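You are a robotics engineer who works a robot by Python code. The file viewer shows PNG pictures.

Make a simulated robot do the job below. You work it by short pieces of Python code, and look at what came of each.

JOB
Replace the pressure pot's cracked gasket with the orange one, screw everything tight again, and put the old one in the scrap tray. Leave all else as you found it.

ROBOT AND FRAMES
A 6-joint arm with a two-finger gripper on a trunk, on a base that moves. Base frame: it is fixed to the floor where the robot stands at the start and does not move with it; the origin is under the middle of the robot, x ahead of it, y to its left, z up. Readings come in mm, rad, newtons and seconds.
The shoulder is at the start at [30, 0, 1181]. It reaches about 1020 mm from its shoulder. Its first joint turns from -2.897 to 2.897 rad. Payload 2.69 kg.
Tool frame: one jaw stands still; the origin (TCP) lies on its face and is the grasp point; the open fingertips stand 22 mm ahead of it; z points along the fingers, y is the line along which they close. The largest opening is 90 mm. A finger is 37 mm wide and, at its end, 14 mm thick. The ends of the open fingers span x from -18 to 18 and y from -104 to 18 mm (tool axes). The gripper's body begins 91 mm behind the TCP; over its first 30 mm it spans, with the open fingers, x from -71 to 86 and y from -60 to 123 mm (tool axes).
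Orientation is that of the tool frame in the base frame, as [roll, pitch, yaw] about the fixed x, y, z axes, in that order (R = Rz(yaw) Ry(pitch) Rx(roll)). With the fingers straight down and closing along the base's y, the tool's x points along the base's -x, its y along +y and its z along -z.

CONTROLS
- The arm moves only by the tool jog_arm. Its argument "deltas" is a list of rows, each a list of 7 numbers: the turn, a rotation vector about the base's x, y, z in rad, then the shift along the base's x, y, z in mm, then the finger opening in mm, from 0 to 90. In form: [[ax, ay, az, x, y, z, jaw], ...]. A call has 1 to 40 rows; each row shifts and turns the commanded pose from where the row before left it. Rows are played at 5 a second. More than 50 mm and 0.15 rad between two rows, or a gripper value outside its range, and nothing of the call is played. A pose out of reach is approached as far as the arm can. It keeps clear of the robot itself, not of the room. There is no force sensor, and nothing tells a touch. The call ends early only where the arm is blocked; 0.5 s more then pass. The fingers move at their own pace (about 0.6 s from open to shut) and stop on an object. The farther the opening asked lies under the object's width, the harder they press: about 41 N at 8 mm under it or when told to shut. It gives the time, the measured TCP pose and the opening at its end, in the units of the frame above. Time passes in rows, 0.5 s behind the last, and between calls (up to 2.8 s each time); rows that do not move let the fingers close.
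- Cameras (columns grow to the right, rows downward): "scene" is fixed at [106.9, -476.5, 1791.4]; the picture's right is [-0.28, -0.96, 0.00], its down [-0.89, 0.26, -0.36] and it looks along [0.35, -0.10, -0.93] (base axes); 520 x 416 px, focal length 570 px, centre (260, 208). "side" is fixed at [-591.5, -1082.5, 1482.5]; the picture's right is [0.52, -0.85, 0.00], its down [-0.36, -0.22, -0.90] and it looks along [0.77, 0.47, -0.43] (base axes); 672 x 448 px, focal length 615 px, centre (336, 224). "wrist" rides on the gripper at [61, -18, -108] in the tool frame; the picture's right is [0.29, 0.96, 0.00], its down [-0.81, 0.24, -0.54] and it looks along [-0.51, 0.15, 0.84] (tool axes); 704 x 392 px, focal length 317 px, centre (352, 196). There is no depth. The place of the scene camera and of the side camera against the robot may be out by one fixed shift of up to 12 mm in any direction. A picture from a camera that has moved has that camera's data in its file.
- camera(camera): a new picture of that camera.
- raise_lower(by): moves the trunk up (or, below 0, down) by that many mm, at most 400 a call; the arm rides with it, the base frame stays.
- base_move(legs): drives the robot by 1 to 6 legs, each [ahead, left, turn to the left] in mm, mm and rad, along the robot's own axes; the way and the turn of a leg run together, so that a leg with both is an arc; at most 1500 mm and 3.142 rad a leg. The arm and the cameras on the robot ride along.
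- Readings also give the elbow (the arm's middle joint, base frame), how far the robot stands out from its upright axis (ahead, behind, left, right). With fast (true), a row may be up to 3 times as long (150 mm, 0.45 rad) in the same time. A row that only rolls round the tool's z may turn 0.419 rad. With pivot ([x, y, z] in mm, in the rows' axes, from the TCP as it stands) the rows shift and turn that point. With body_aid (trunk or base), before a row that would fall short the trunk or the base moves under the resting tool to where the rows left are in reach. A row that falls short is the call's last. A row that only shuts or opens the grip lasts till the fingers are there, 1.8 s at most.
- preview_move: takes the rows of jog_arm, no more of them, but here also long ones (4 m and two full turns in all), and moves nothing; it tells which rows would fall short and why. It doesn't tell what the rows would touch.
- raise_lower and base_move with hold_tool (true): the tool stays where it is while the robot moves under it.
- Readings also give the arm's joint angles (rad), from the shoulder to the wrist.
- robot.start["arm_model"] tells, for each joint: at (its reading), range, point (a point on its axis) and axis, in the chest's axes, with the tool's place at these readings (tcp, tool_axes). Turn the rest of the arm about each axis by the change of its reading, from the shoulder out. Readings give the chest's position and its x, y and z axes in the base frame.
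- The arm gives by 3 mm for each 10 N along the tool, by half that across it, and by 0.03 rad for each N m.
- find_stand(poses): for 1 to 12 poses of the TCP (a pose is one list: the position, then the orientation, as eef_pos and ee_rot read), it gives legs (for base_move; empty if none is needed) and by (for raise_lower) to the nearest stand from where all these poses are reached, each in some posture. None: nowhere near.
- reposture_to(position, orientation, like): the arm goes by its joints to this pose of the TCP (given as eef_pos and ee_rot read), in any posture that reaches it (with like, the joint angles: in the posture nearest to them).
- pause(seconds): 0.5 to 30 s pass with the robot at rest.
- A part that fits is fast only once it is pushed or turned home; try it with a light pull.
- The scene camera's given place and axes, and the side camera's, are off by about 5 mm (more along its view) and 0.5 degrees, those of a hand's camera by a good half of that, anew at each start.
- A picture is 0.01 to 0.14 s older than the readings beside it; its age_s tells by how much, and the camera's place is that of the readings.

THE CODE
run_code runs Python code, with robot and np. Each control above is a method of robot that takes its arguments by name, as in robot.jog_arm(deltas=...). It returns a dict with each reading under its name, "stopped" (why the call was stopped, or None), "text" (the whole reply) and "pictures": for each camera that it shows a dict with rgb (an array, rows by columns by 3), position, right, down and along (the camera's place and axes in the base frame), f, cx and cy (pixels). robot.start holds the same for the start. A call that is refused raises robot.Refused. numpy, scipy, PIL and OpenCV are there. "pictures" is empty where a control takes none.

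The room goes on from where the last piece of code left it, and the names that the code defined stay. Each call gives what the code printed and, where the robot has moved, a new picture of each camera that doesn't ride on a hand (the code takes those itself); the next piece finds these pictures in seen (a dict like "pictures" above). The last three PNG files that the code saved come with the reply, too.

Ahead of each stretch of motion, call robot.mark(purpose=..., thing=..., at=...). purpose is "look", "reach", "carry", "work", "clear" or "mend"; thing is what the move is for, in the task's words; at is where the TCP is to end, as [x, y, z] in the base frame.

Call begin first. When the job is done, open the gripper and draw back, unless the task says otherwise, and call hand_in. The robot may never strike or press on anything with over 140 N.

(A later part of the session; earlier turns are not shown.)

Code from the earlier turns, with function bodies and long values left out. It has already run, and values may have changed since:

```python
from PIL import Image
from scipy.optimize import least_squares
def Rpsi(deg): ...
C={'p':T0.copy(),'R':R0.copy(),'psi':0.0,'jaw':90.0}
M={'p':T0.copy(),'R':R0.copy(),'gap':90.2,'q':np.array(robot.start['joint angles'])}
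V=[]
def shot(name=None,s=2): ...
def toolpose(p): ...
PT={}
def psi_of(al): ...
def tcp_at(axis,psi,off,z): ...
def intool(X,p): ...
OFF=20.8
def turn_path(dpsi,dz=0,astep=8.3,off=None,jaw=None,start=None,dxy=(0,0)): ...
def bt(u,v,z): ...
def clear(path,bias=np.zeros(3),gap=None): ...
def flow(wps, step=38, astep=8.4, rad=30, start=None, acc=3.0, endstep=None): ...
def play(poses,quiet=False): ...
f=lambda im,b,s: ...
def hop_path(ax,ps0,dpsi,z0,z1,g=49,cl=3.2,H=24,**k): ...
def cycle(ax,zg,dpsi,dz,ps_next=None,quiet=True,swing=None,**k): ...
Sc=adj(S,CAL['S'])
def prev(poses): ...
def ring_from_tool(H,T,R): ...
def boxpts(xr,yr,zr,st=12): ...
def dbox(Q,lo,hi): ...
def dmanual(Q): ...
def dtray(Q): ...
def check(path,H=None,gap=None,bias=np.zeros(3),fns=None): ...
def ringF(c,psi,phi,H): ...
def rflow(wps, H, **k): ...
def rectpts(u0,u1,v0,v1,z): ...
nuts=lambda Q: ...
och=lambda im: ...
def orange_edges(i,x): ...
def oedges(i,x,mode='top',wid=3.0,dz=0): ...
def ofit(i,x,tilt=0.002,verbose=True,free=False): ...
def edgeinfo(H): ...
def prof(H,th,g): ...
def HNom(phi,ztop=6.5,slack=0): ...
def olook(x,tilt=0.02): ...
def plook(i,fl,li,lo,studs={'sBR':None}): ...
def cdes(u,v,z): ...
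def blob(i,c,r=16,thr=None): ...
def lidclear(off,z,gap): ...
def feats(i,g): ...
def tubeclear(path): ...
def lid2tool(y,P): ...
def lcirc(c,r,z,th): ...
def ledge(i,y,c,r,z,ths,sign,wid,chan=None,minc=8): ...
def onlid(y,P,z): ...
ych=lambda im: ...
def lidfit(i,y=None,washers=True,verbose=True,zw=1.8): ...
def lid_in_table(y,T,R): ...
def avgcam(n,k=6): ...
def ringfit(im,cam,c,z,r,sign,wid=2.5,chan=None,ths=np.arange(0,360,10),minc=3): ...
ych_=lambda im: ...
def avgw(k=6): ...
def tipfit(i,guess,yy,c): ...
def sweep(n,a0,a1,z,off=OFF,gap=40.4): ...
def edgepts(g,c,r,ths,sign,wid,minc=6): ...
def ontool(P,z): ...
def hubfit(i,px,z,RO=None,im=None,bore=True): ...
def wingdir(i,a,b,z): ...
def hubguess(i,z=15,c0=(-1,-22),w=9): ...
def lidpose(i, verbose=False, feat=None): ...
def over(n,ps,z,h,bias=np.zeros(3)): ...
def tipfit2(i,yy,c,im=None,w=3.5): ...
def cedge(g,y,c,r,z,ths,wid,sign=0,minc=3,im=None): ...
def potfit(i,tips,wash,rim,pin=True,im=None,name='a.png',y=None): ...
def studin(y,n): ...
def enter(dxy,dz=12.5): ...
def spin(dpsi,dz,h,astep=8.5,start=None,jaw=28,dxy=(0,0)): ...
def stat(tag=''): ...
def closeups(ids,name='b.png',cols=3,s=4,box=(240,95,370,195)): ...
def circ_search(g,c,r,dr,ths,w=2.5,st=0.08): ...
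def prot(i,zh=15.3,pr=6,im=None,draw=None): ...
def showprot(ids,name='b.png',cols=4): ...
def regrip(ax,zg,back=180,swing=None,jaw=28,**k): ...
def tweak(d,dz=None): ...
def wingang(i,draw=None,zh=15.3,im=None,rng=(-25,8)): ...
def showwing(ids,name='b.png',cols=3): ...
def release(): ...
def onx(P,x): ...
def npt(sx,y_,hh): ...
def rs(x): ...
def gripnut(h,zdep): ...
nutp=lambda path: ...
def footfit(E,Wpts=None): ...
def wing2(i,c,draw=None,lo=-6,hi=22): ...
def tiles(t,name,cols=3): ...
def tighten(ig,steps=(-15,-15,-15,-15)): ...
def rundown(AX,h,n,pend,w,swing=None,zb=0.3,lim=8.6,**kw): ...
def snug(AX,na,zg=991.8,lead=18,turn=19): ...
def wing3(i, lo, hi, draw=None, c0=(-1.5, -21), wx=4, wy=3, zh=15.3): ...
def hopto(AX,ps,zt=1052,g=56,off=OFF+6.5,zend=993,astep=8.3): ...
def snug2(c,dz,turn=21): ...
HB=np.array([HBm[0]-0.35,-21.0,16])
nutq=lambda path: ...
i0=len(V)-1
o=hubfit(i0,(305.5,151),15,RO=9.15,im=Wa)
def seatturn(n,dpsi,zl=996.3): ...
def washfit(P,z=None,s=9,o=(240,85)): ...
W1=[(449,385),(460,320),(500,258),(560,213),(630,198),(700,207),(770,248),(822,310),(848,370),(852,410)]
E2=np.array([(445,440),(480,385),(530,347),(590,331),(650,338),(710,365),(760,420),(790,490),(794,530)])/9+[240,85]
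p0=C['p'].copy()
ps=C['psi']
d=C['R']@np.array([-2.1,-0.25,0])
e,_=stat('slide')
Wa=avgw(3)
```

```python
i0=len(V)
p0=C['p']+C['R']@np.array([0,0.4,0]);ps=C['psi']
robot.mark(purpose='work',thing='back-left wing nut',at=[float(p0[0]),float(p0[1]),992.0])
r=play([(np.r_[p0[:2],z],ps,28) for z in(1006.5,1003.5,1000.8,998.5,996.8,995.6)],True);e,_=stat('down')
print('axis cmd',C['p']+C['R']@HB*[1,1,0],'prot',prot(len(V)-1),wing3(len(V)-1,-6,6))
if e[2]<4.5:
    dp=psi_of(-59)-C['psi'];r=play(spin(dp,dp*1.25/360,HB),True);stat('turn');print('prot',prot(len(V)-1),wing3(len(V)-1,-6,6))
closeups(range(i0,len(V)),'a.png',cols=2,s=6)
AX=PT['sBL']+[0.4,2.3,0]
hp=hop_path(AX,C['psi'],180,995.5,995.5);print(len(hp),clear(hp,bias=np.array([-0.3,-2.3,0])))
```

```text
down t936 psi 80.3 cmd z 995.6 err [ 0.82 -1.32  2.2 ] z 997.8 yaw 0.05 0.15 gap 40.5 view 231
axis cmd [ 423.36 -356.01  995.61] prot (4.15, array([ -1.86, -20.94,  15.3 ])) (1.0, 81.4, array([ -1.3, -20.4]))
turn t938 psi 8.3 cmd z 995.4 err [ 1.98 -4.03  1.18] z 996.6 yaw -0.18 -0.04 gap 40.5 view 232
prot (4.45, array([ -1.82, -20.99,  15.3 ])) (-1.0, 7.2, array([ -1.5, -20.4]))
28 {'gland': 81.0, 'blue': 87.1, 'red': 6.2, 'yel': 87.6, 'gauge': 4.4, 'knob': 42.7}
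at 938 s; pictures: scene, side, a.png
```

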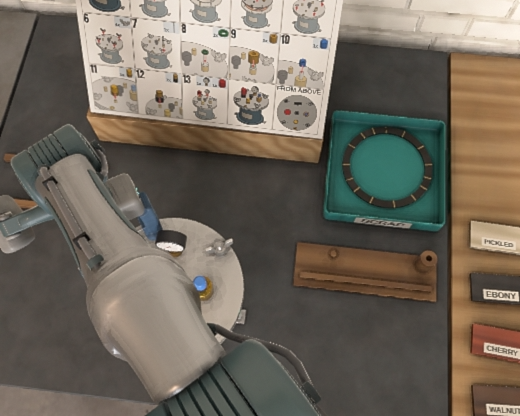

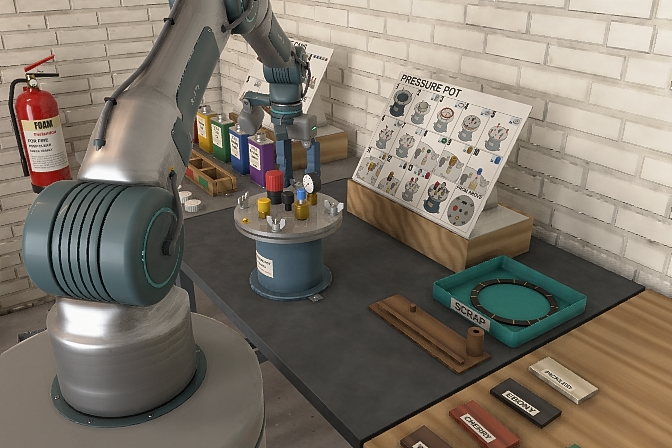

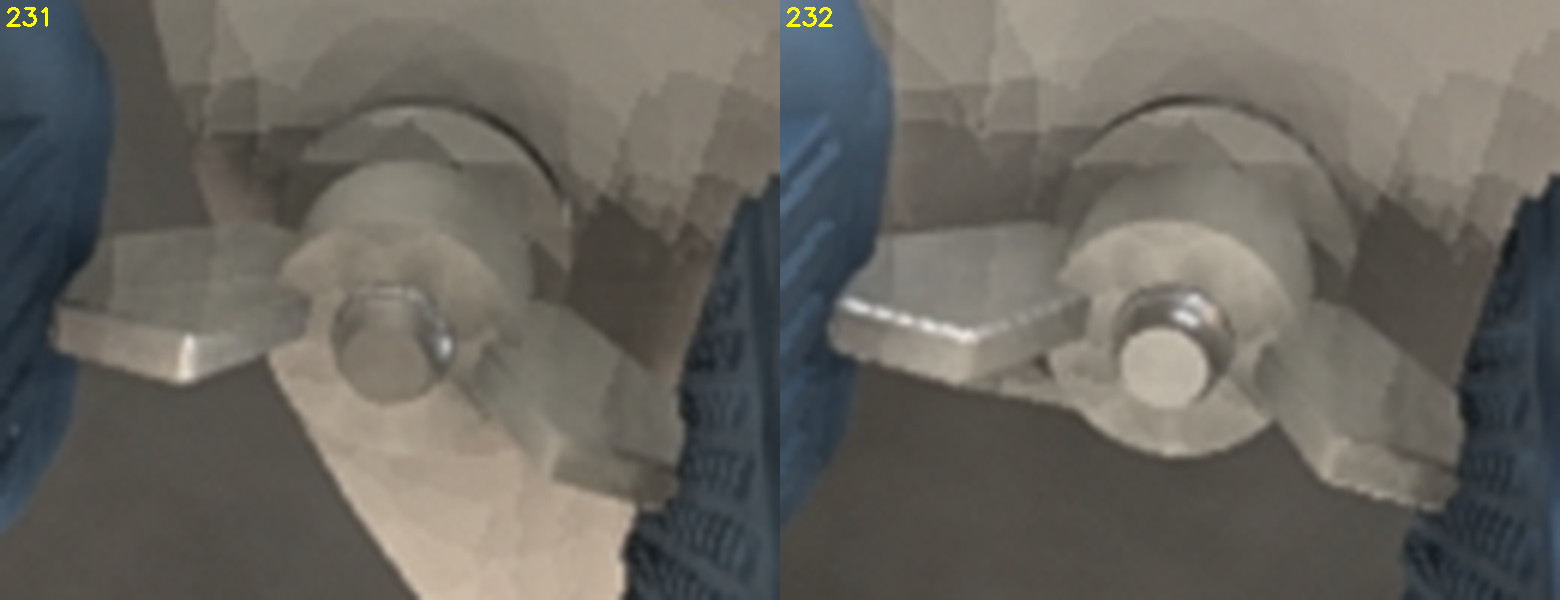

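```python
AX=PT['sBL']+[-0.1,2.5,0];hBL=4.85
hp=hop_path(AX,C['psi'],180,C['p'][2],991.3+hBL-0.6,g=50,cl=3.6)
print(clear(hp,bias=np.array([0.1,-2.5,0])))
r=play(hp[:-3],True);e,_=stat('hover');p=V[-1];print(intool(PT['sBL'],p),np.degrees(M['q'][-1]))
t=[];print(wing3(len(V)-1,-6,6,t,c0=(-1,-24),zh=39))
Image.fromarray(f(p['rgb'],(0,0,704,392),2)).save('w.png');tiles(t,'b.png',1)
```

```text
{'gland': 80.9, 'blue': 87.0, 'red': 5.9, 'yel': 87.5, 'gauge': 4.1, 'knob': 42.6}
hover t944 psi 188.3 cmd z 1019.5 err [ 0.64 -2.18  0.95] z 1020.5 yaw -0.01 -0.01 gap 49.7 view 233
[ -0.88 -24.78  34.01] -172.4030005548647
(-1.0, -172.7, array([ -1.2, -23.4]))
at 944 s; pictures: scene, side, w.png, b.png
```

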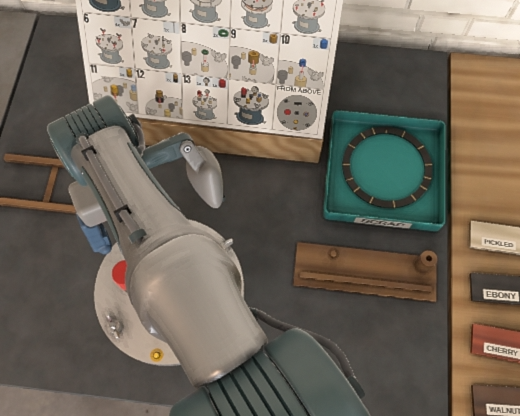

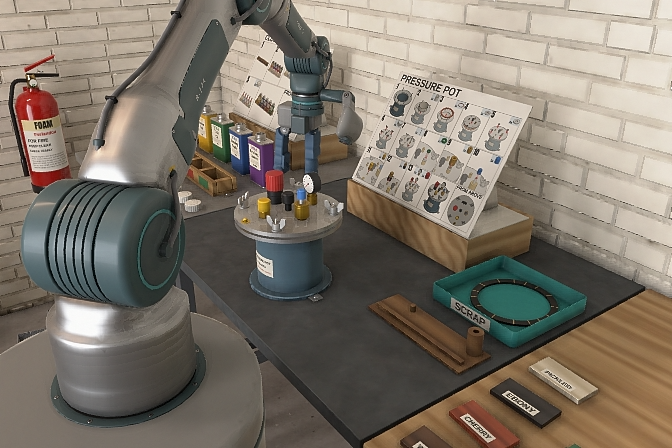

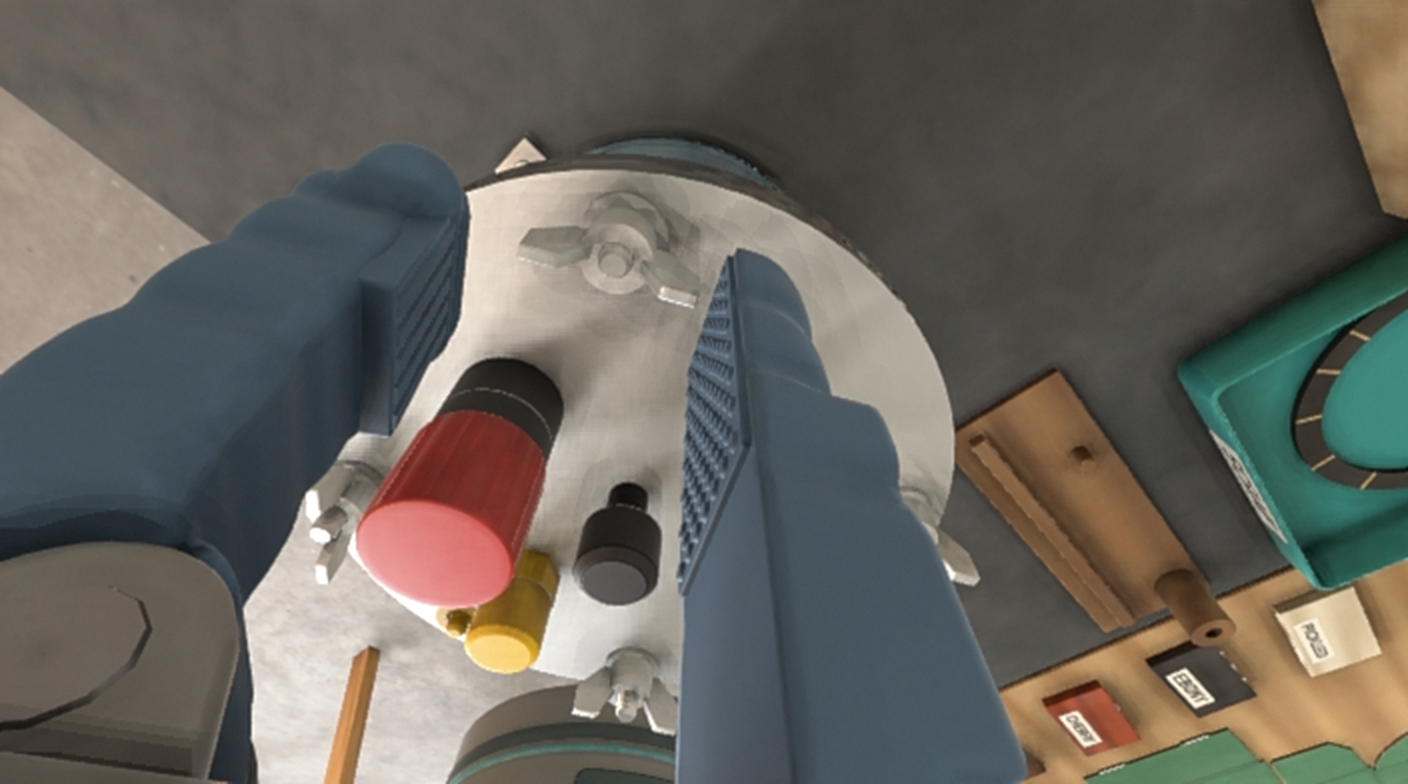

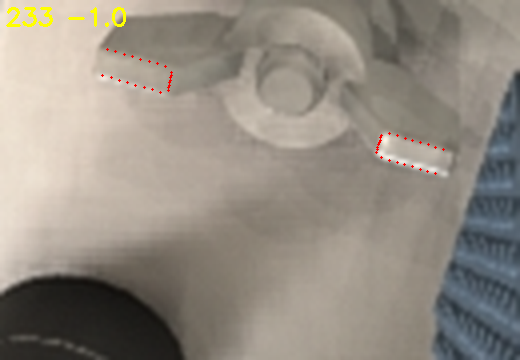

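```python
i0=len(V);ps=C['psi'];zg=hp[-1][0][2]
r=play(hp[-3:]+[(tcp_at(AX,ps,OFF+1.2,zg),ps,46),(tcp_at(AX,ps,OFF,zg),ps,43),(tcp_at(AX,ps,OFF,zg),ps,28)],True);e,_=stat('grip');print(prot(len(V)-1))
assert 39.9<M['gap']<41 and abs(e[2])<3
r=play(turn_path(-180,dz=-0.6,astep=8.5),True);stat('turn');print(prot(len(V)-1));hBL-=0.625
def rundownBL(h,n,zb=-0.7):
    for k in range(n):
        ez,ye=cycle(AX,991.5+h+zb,-180,-0.6,swing=hop_path,g=50,cl=3.8);h-=0.625
        a,b=prot(len(V)-2),prot(len(V)-1);w=wing3(len(V)-1,-6,6)[0];print('    h %.2f protrusion %.2f -> %.2f'%(h,a[0],b[0]),'hub x %.1f %.1f'%(a[1][0],b[1][0]),'lag',w)
        if abs(ye)>1.2 or abs(ez)>3 or abs(w)>4 or M['gap']<39.9: break
    return h
hBL=rundownBL(hBL,2);closeups(range(i0,len(V)),'a.png')
```

```text
grip t946 psi 188.3 cmd z 995.5 err [ 0.3  -3.7  -0.89] z 994.6 yaw -0.12 -0.08 gap 40.5 view 234
(4.35, array([ -1.81, -20.95,  15.3 ]))
turn t950 psi 8.3 cmd z 994.9 err [ 0.93 -3.5   0.14] z 995.0 yaw -0.18 -0.20 gap 40.5 view 235
(5.0, array([ -1.86, -21.03,  15.3 ]))
t962 grip err [-0.57 -2.78  1.69] gap 40.5 | end err [ 1.63 -2.68  2.59] settled [-0.35 -3.54 -0.44] z 994.0 yaw -0.46 -0.27 gap 40.5
    h 3.60 protrusion 5.15 -> 5.65 hub x -1.3 -1.3 lag -0.5
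t974 grip err [ 0.43 -2.18  0.29] gap 40.5 | end err [-0.47 -3.98  1.09] settled [-0.88 -3.79 -1.55] z 992.3 yaw -0.29 -0.08 gap 40.5
    h 2.97 protrusion 5.75 -> 6.10 hub x -2.6 -2.7 lag -0.5
at 974 s; pictures: scene, side, a.png
```

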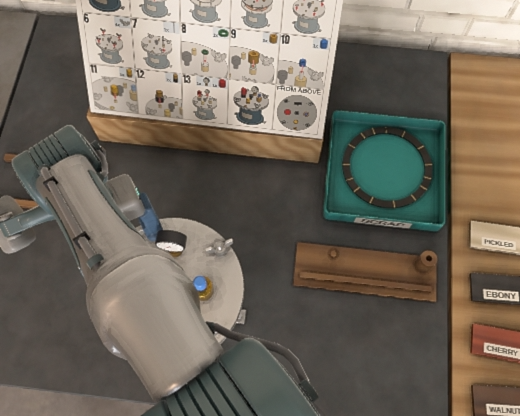

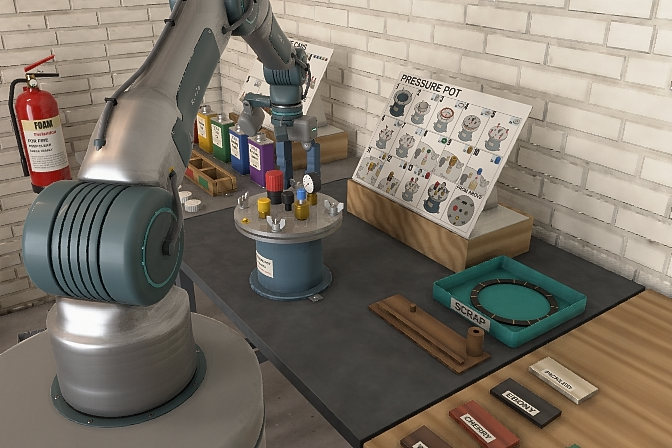

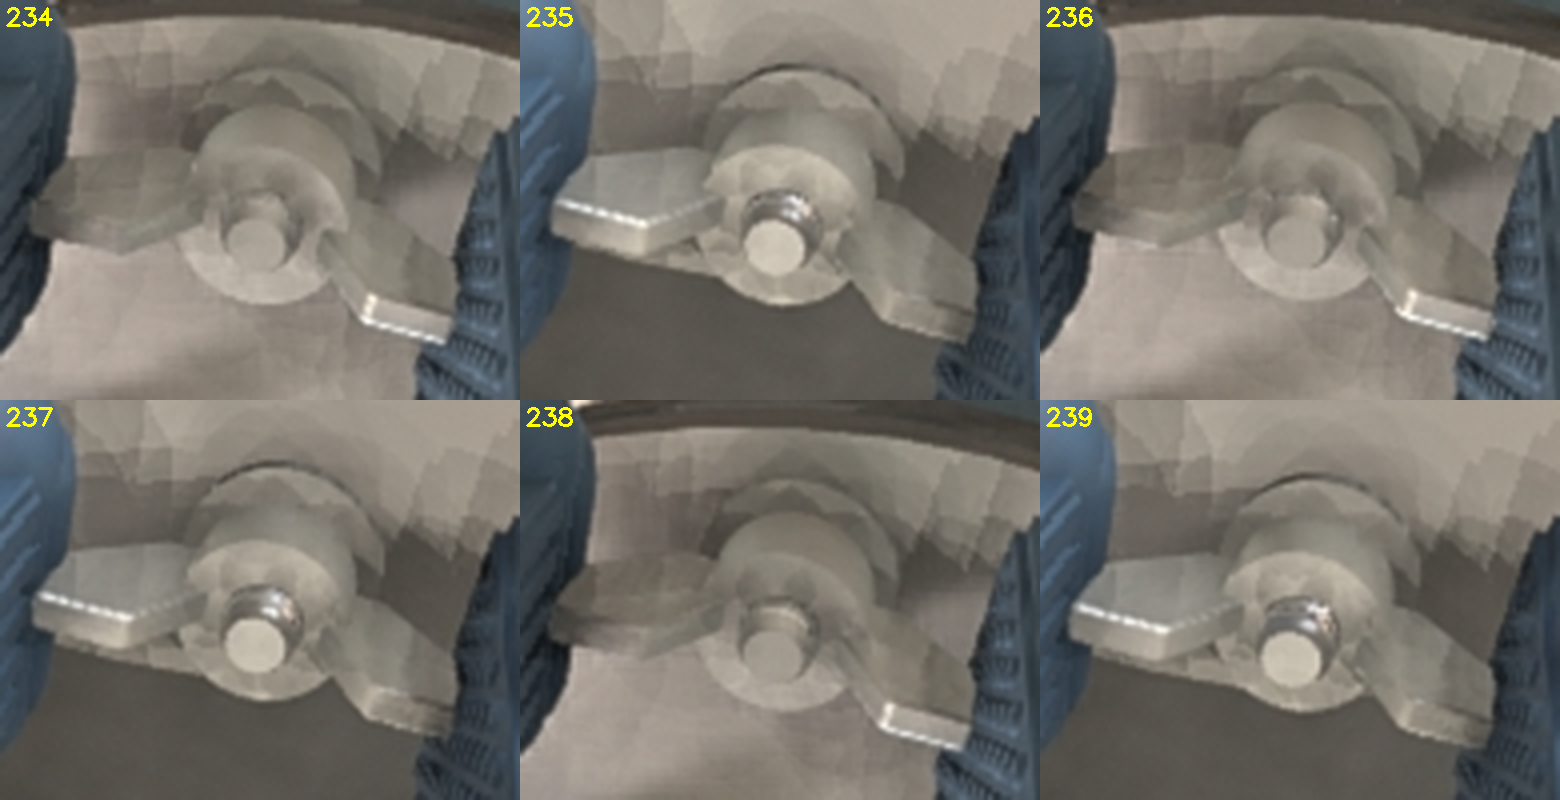

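```python
i0=len(V);AX=PT['sBL']+[-0.1,2.9,0]
hBL=rundownBL(hBL,4,zb=0.2);closeups(range(i0,len(V)),'a.png',cols=4,s=3)
```

```text
t986 grip err [ 0.63 -2.38  0.29] gap 40.5 | end err [ 0.03 -4.48 -0.11] settled [-0.31 -3.21 -1.07] z 993.0 yaw -0.17 -0.04 gap 40.5
    h 2.35 protrusion 6.60 -> 6.75 hub x -2.2 -2.2 lag -1.5
t997 grip err [ 0.83 -3.18  0.39] gap 40.5 | end err [ 0.23 -3.98 -0.81] settled [ 0.33 -3.59 -1.91] z 991.5 yaw -0.18 -0.04 gap 40.5
    h 1.72 protrusion 6.85 -> 7.45 hub x -2.5 -2.6 lag -1.5
t1009 grip err [ 0.93 -3.18  0.59] gap 40.5 | end err [ 0.23 -4.28 -0.21] settled [ 0.08 -2.98 -1.1 ] z 991.7 yaw -0.12 -0.05 gap 40.5
    h 1.10 protrusion 7.45 -> 8.20 hub x -1.8 -1.8 lag -1.0
t1021 grip err [ 1.93 -2.38 -1.71] gap 40.5 | end err [-0.37 -4.88 -1.21] settled [-2.04 -3.07 -1.91] z 990.3 yaw -0.40 -0.25 gap 40.5
    h 0.47 protrusion 8.10 -> 8.85 hub x -3.4 -3.4 lag -1.0
at 1021 s; pictures: scene, side, a.png
```

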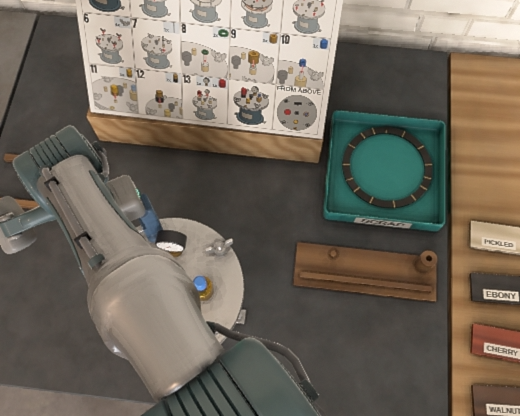

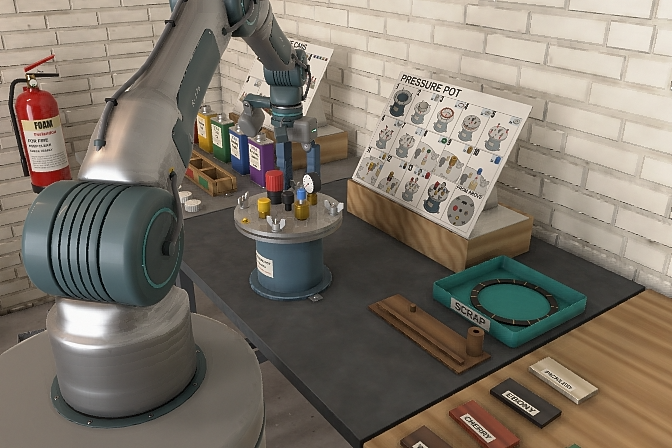

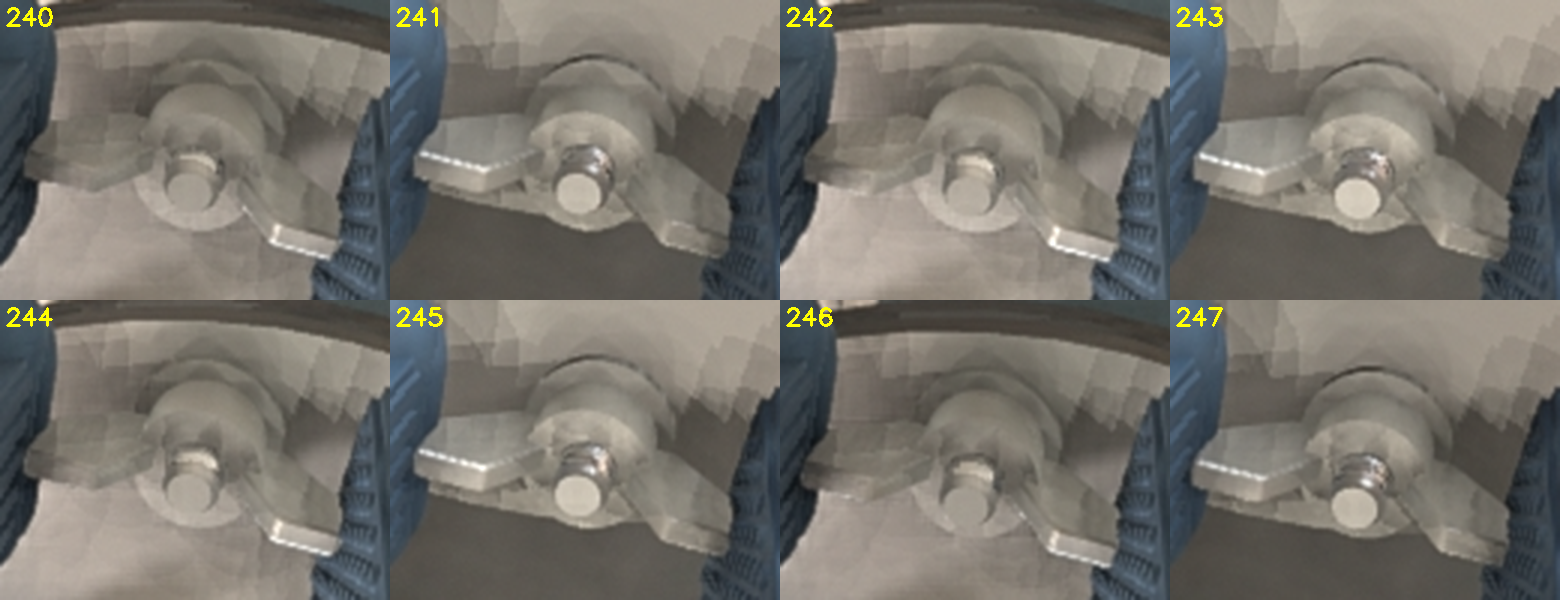

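```python
i0=len(V);AX=PT['sBL']+[-0.5,2.9,0]
regrip(AX,993.4,swing=hop_path,g=50,cl=3.8)
e,ye=tweak(-121);t=[]
print(wing3(i0,-6,6,t),wing3(len(V)-1,-6,14,t),prot(len(V)-1));tiles(t,'b.png',2)
```

```text
regrip t1027 psi 188.3 cmd z 993.4 err [ 1.74 -3.82 -1.02] z 992.4 yaw -0.00 0.06 gap 40.5 view 248
   prot (8.7, array([ -1.23, -21.03,  15.3 ]))
turn -121 t1031 psi 67.3 cmd z 993.0 err [ 1.39 -3.62 -0.43] z 992.6 yaw -0.12 -0.10 gap 40.5 view 249
(0.0, -171.7, array([ -1.1, -21.6])) (-0.5, 66.6, array([ -0.9, -21.6])) (8.3, array([ -1.58, -21.15,  15.3 ]))
at 1031 s; pictures: scene, side, b.png
```

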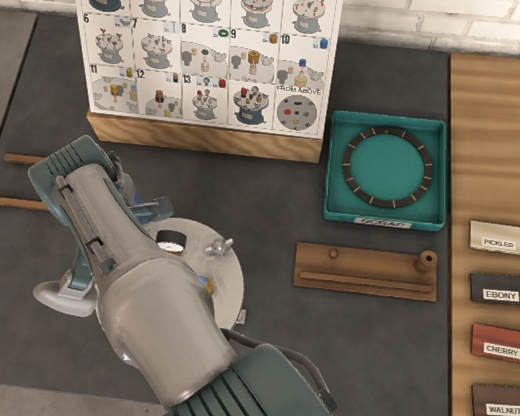

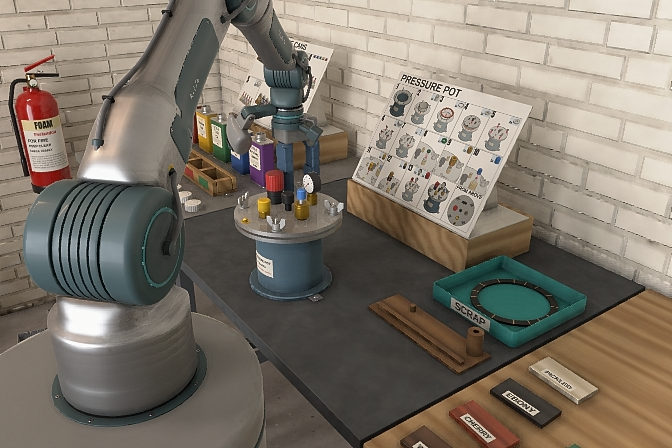

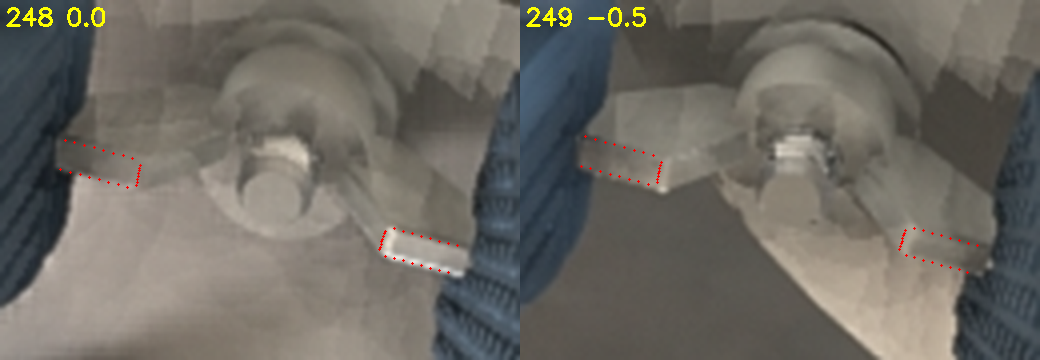

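```python
def snug(AX,na,zg=992.6,lead=16,turn=40):
    ps0=C['psi'];z0=C['p'][2];p1=na+lead
    path=[(tcp_at(AX,ps0,OFF+0.8,z0),ps0,45),(tcp_at(AX,ps0,OFF+2.0,zg),ps0,48),(tcp_at(AX,ps0,OFF+2.2,zg),ps0,48)]
    n=int(np.ceil(abs(p1-ps0)/7))
    path+=[(tcp_at(AX,ps0+(p1-ps0)*(k+1)/n,OFF+2.2,zg),ps0+(p1-ps0)*(k+1)/n,48) for k in range(n)]
    path+=[(tcp_at(AX,p1,OFF+0.6,zg),p1,45),(tcp_at(AX,p1,OFF-0.4,zg),p1,42),(tcp_at(AX,p1,OFF-0.4,zg),p1,28)]
    play(path,True);stat('lead grip');i1=len(V)-1
    assert M['gap']>35
    play([(tcp_at(AX,p1-turn*t,OFF-0.4+0.4*t,zg),p1-turn*t,28) for t in(0.07,0.2,0.37,0.54,0.7,0.83,0.93,1)],True);stat('twist');return i1
i1=snug(AX,66.6,turn=38);t=[]
print(wing3(i1,-28,-8,t),wing3(i1+1,-24,8,t));tiles(t,'b.png',2)
```

```text
lead grip t1034 psi 82.6 cmd z 992.6 err [ 0.67 -2.64  0.32] z 992.9 yaw -0.06 0.08 gap 39.7 view 250
twist t1036 psi 44.6 cmd z 992.6 err [ 3.79 -2.14  0.82] z 993.4 yaw 0.57 0.56 gap 40.4 view 251
(-16.5, 66.2, array([  0.7, -20. ])) (-4.0, 41.2, array([  2.1, -21.6]))
at 1036 s; pictures: scene, side, b.png
```

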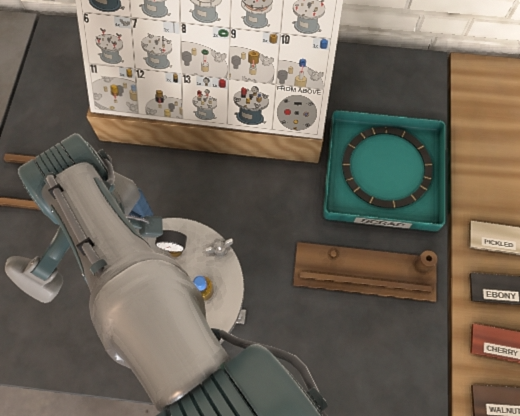

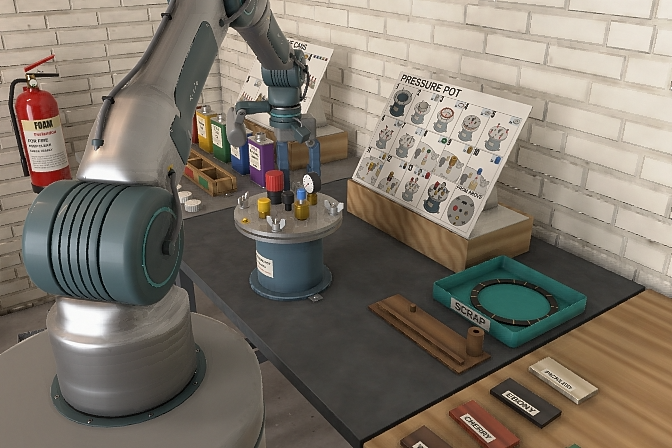

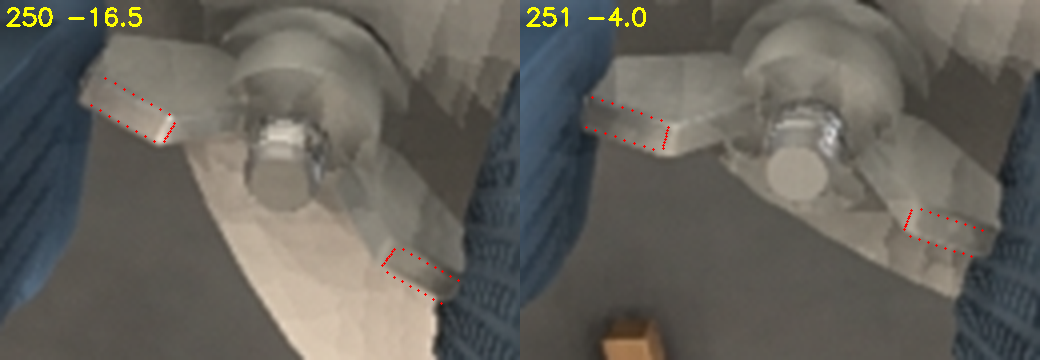

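```python
p0=C['p'].copy();ps0=C['psi'];ey=Rpsi(ps0)[:,1]
rel=[(p0+ey*0.8,ps0,44),(p0+ey*2.4,ps0,48),(p0+ey*2.4+[0,0,4],ps0,48)]
a=rel[-1];tg=bt(-130,-250,1190)
go=[(a[0]+[0,0,z],ps0,48) for z in(10,26,48)]
go+=flow([(a[0]+[0,0,105],ps0,56),(tg,ps0-20,88)],step=40,astep=8,rad=[35],start=go[-1],acc=1.3,endstep=3)
cl=clear(rel+go,bias=np.array([1.5,-2.5,0]));print(len(go),cl);prev(rel+go);assert min(cl.values())>3
robot.mark(purpose='clear',thing='back-left wing nut',at=[float(x) for x in tg])
r=play(rel,True);stat('open');t=[];print(wing3(len(V)-1,-10,4,t,c0=(0,-23),zh=19.5));tiles(t,'b.png',1)
r=play(go[:5],True);IV=len(V);shot('w.png')
r=play(go[5:]);shot('w2.png')
```

```text
15 {'gland': 99, 'blue': 80.9, 'red': 8.8, 'yel': 93.1, 'gauge': 25.6, 'knob': 58.7}
every row is in reach
open t1037 psi 44.6 cmd z 996.6 err [ 0.17 -1.7  -1.43] z 995.2 yaw -0.12 -0.02 gap 47.7 view 252
(-2.0, 42.6, array([ -0.6, -25.6]))
t1041.6 pos [ 117.9 -574.8 1192.1] psi 24.6 err [-1.37 -0.28  2.09] rot err(deg) [-0.5  -0.23 -0.06] gap 88.5 q1 0.01 q7 -0.42
at 1042 s; pictures: scene, side, b.png, w.png, w2.png
```

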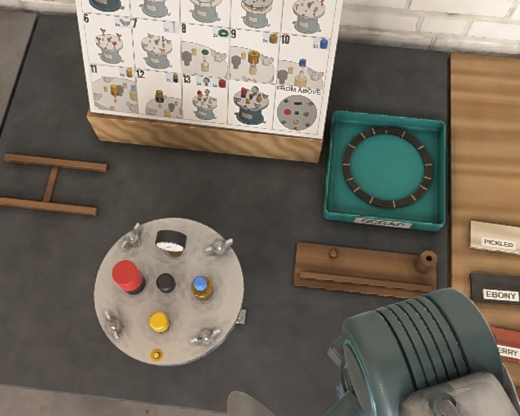

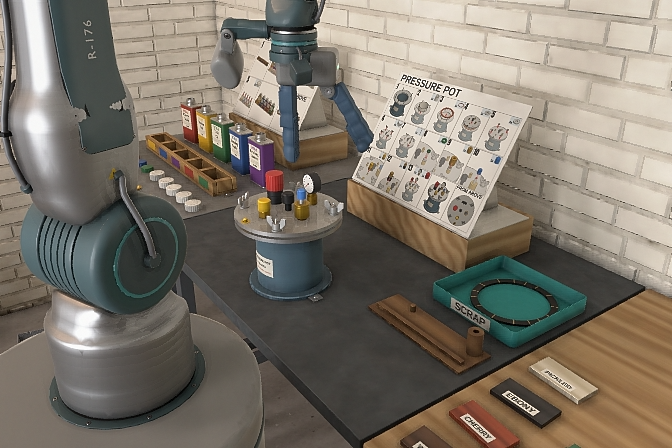

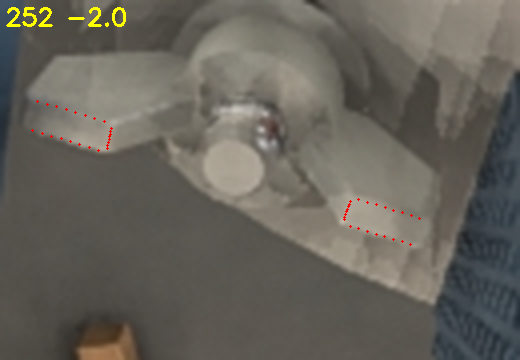

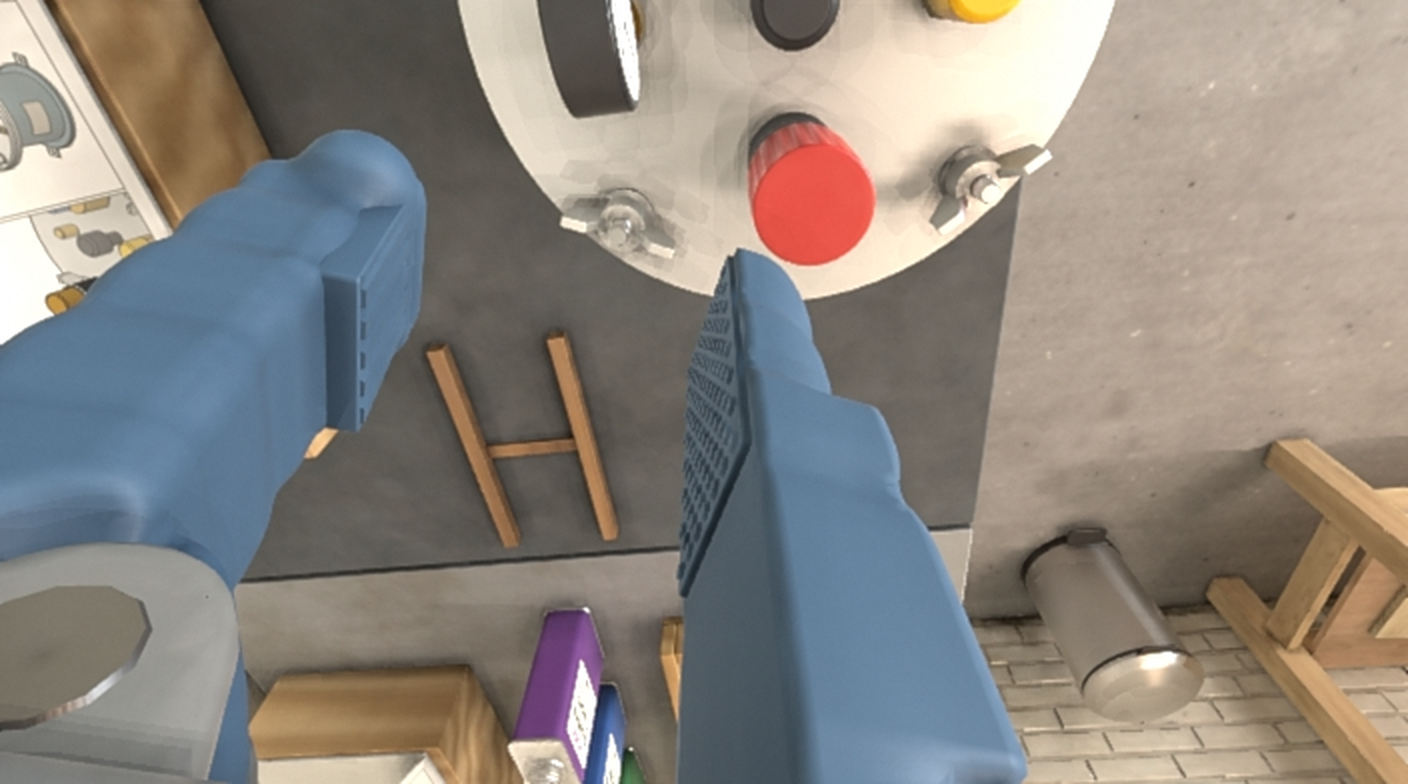

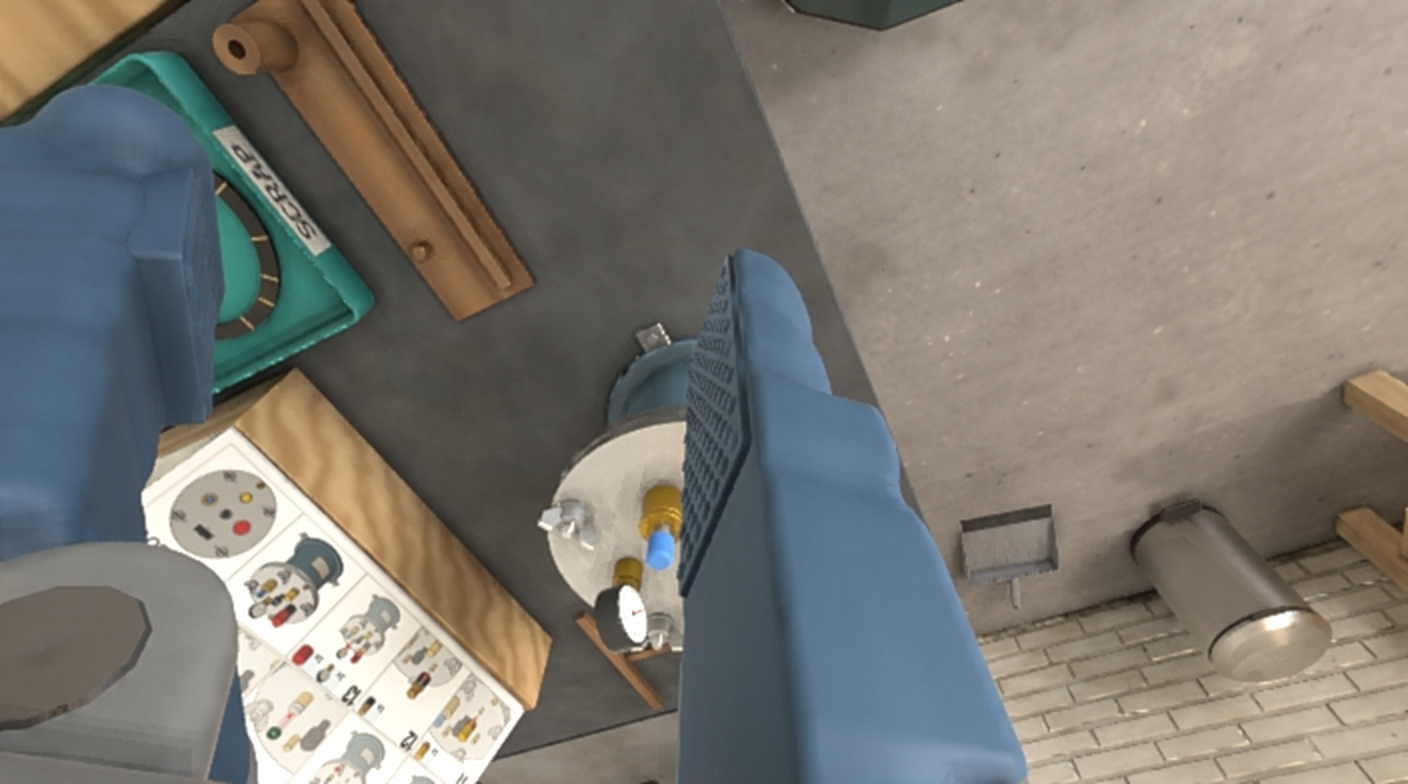

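```python
Sa=avgcam('scene');Da=avgcam('side');S0=robot.start['pictures']['scene']['rgb'];D0=robot.start['pictures']['side']['rgb']
print('rim',ringfit(Sa,Sc,(0,0),963.4,109.5,-1,wid=4,ths=np.r_[np.arange(-75,10,2),np.arange(125,160,2)])[0]-[0.88,0.68,0])
Image.fromarray(np.hstack([f(S0,(85,205,255,372),5),f(Sa.astype(np.uint8),(85,205,255,372),5)])).save('a.png')
Image.fromarray(np.vstack([f(D0,(222,160,352,255),8),f(Da.astype(np.uint8),(222,160,352,255),8)])).save('b.png')
Image.fromarray(np.vstack([np.hstack([S0,Sa.astype(np.uint8),np.zeros((416,304,3),np.uint8)]),np.hstack([D0,Da.astype(np.uint8)])])).save('c.png')
```

```text
rim [ -0.12   0.31 110.52]
at 1042 s; pictures: a.png, b.png, c.png
```

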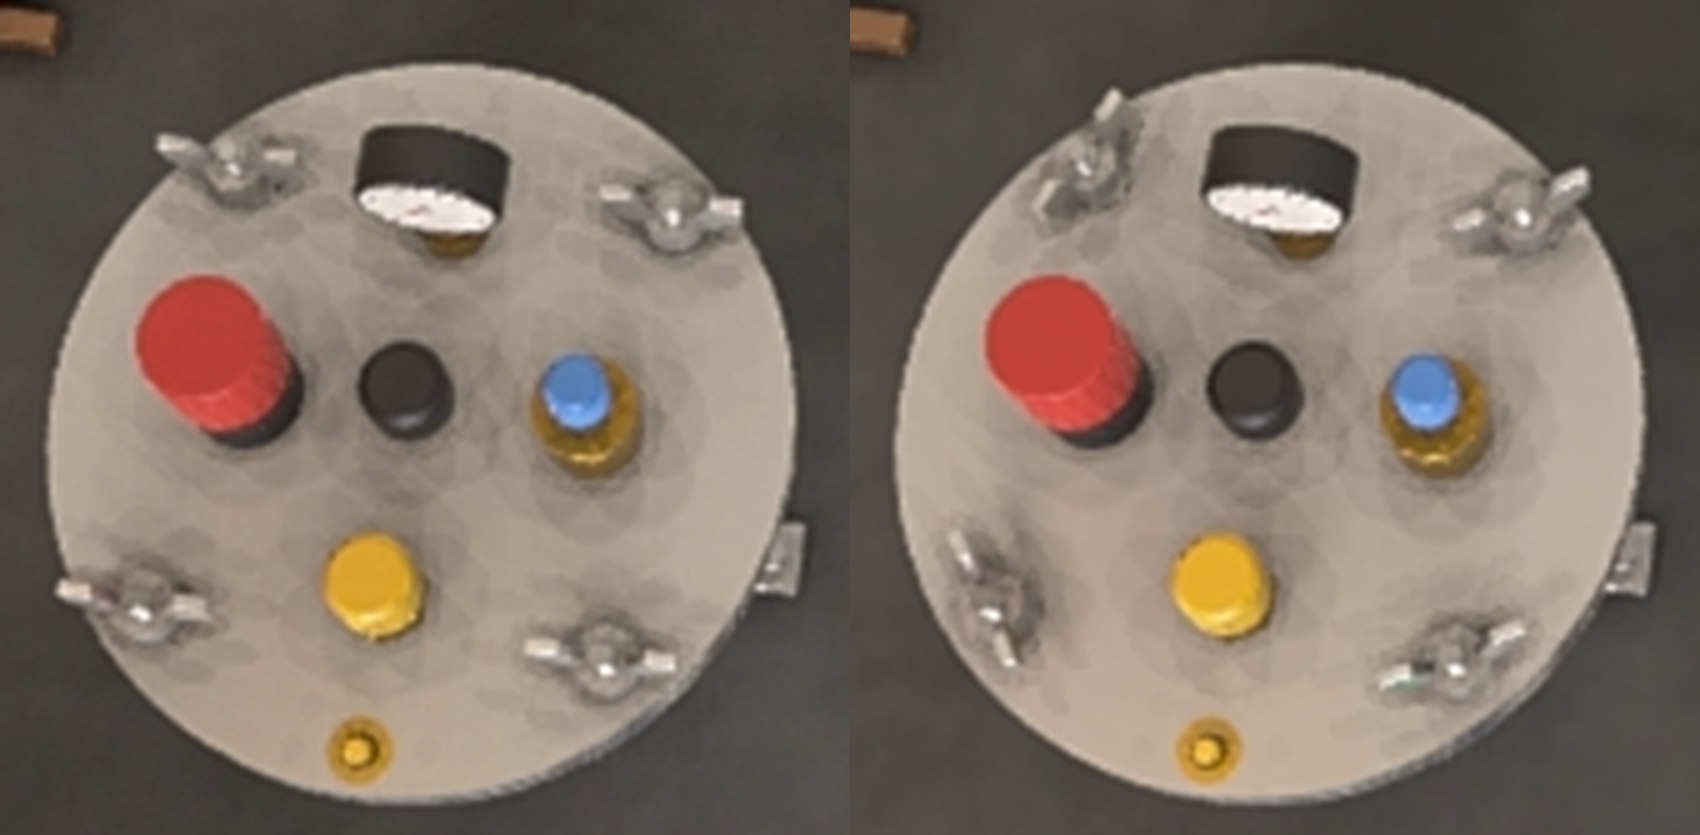

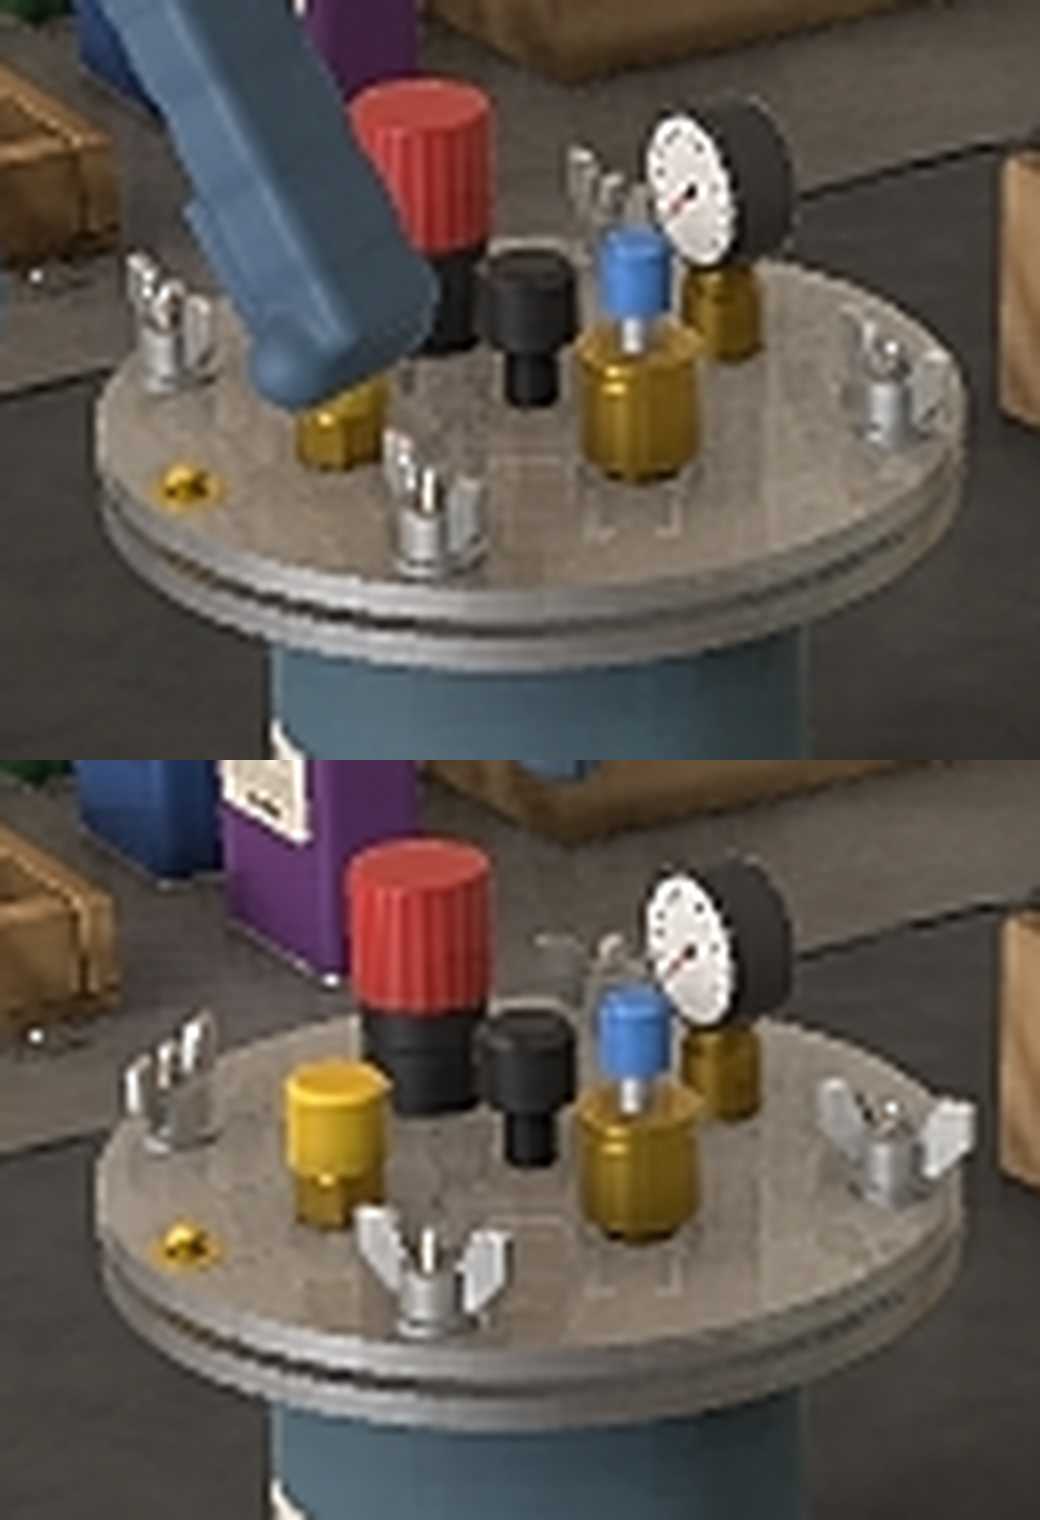

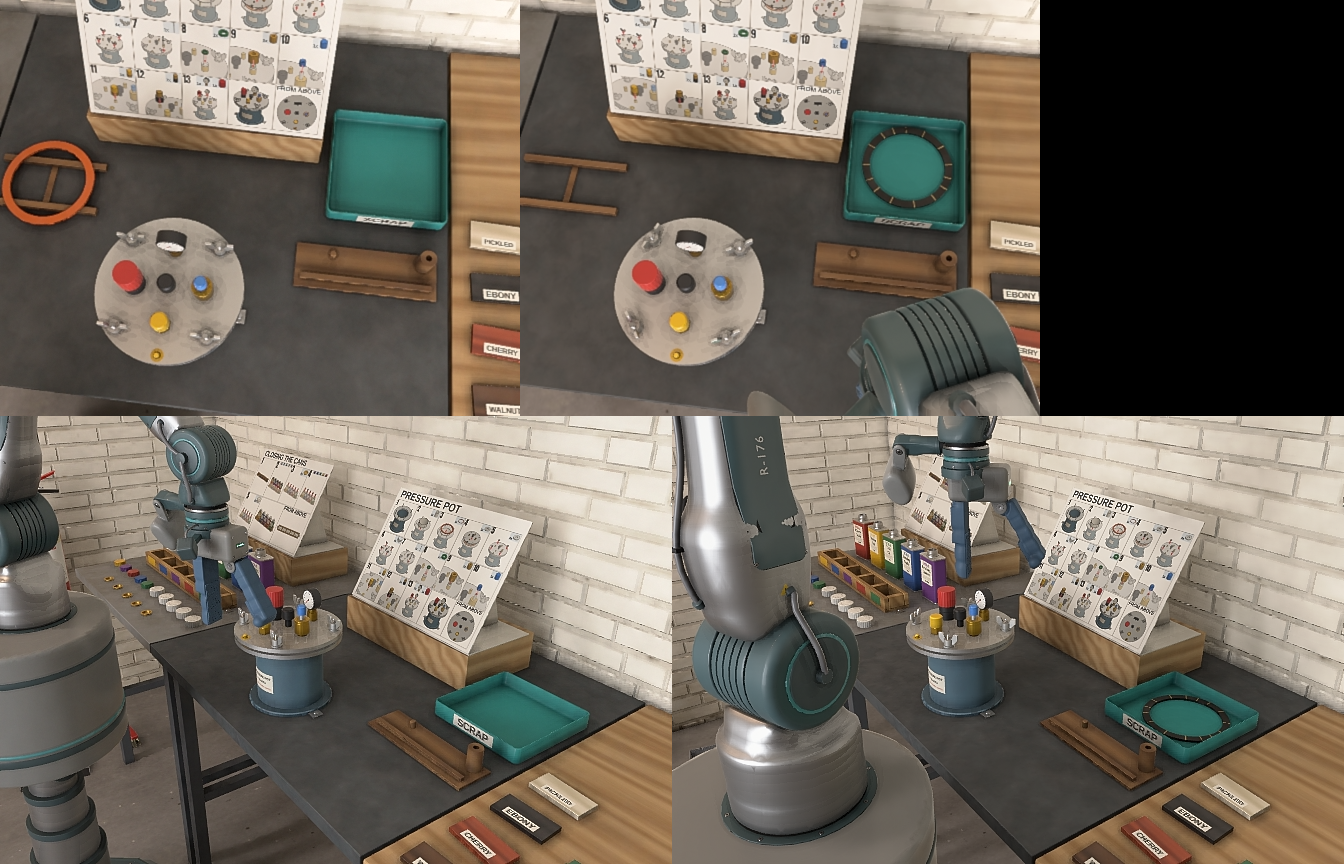

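Request:
hand_in()

```text
Handed in.
```

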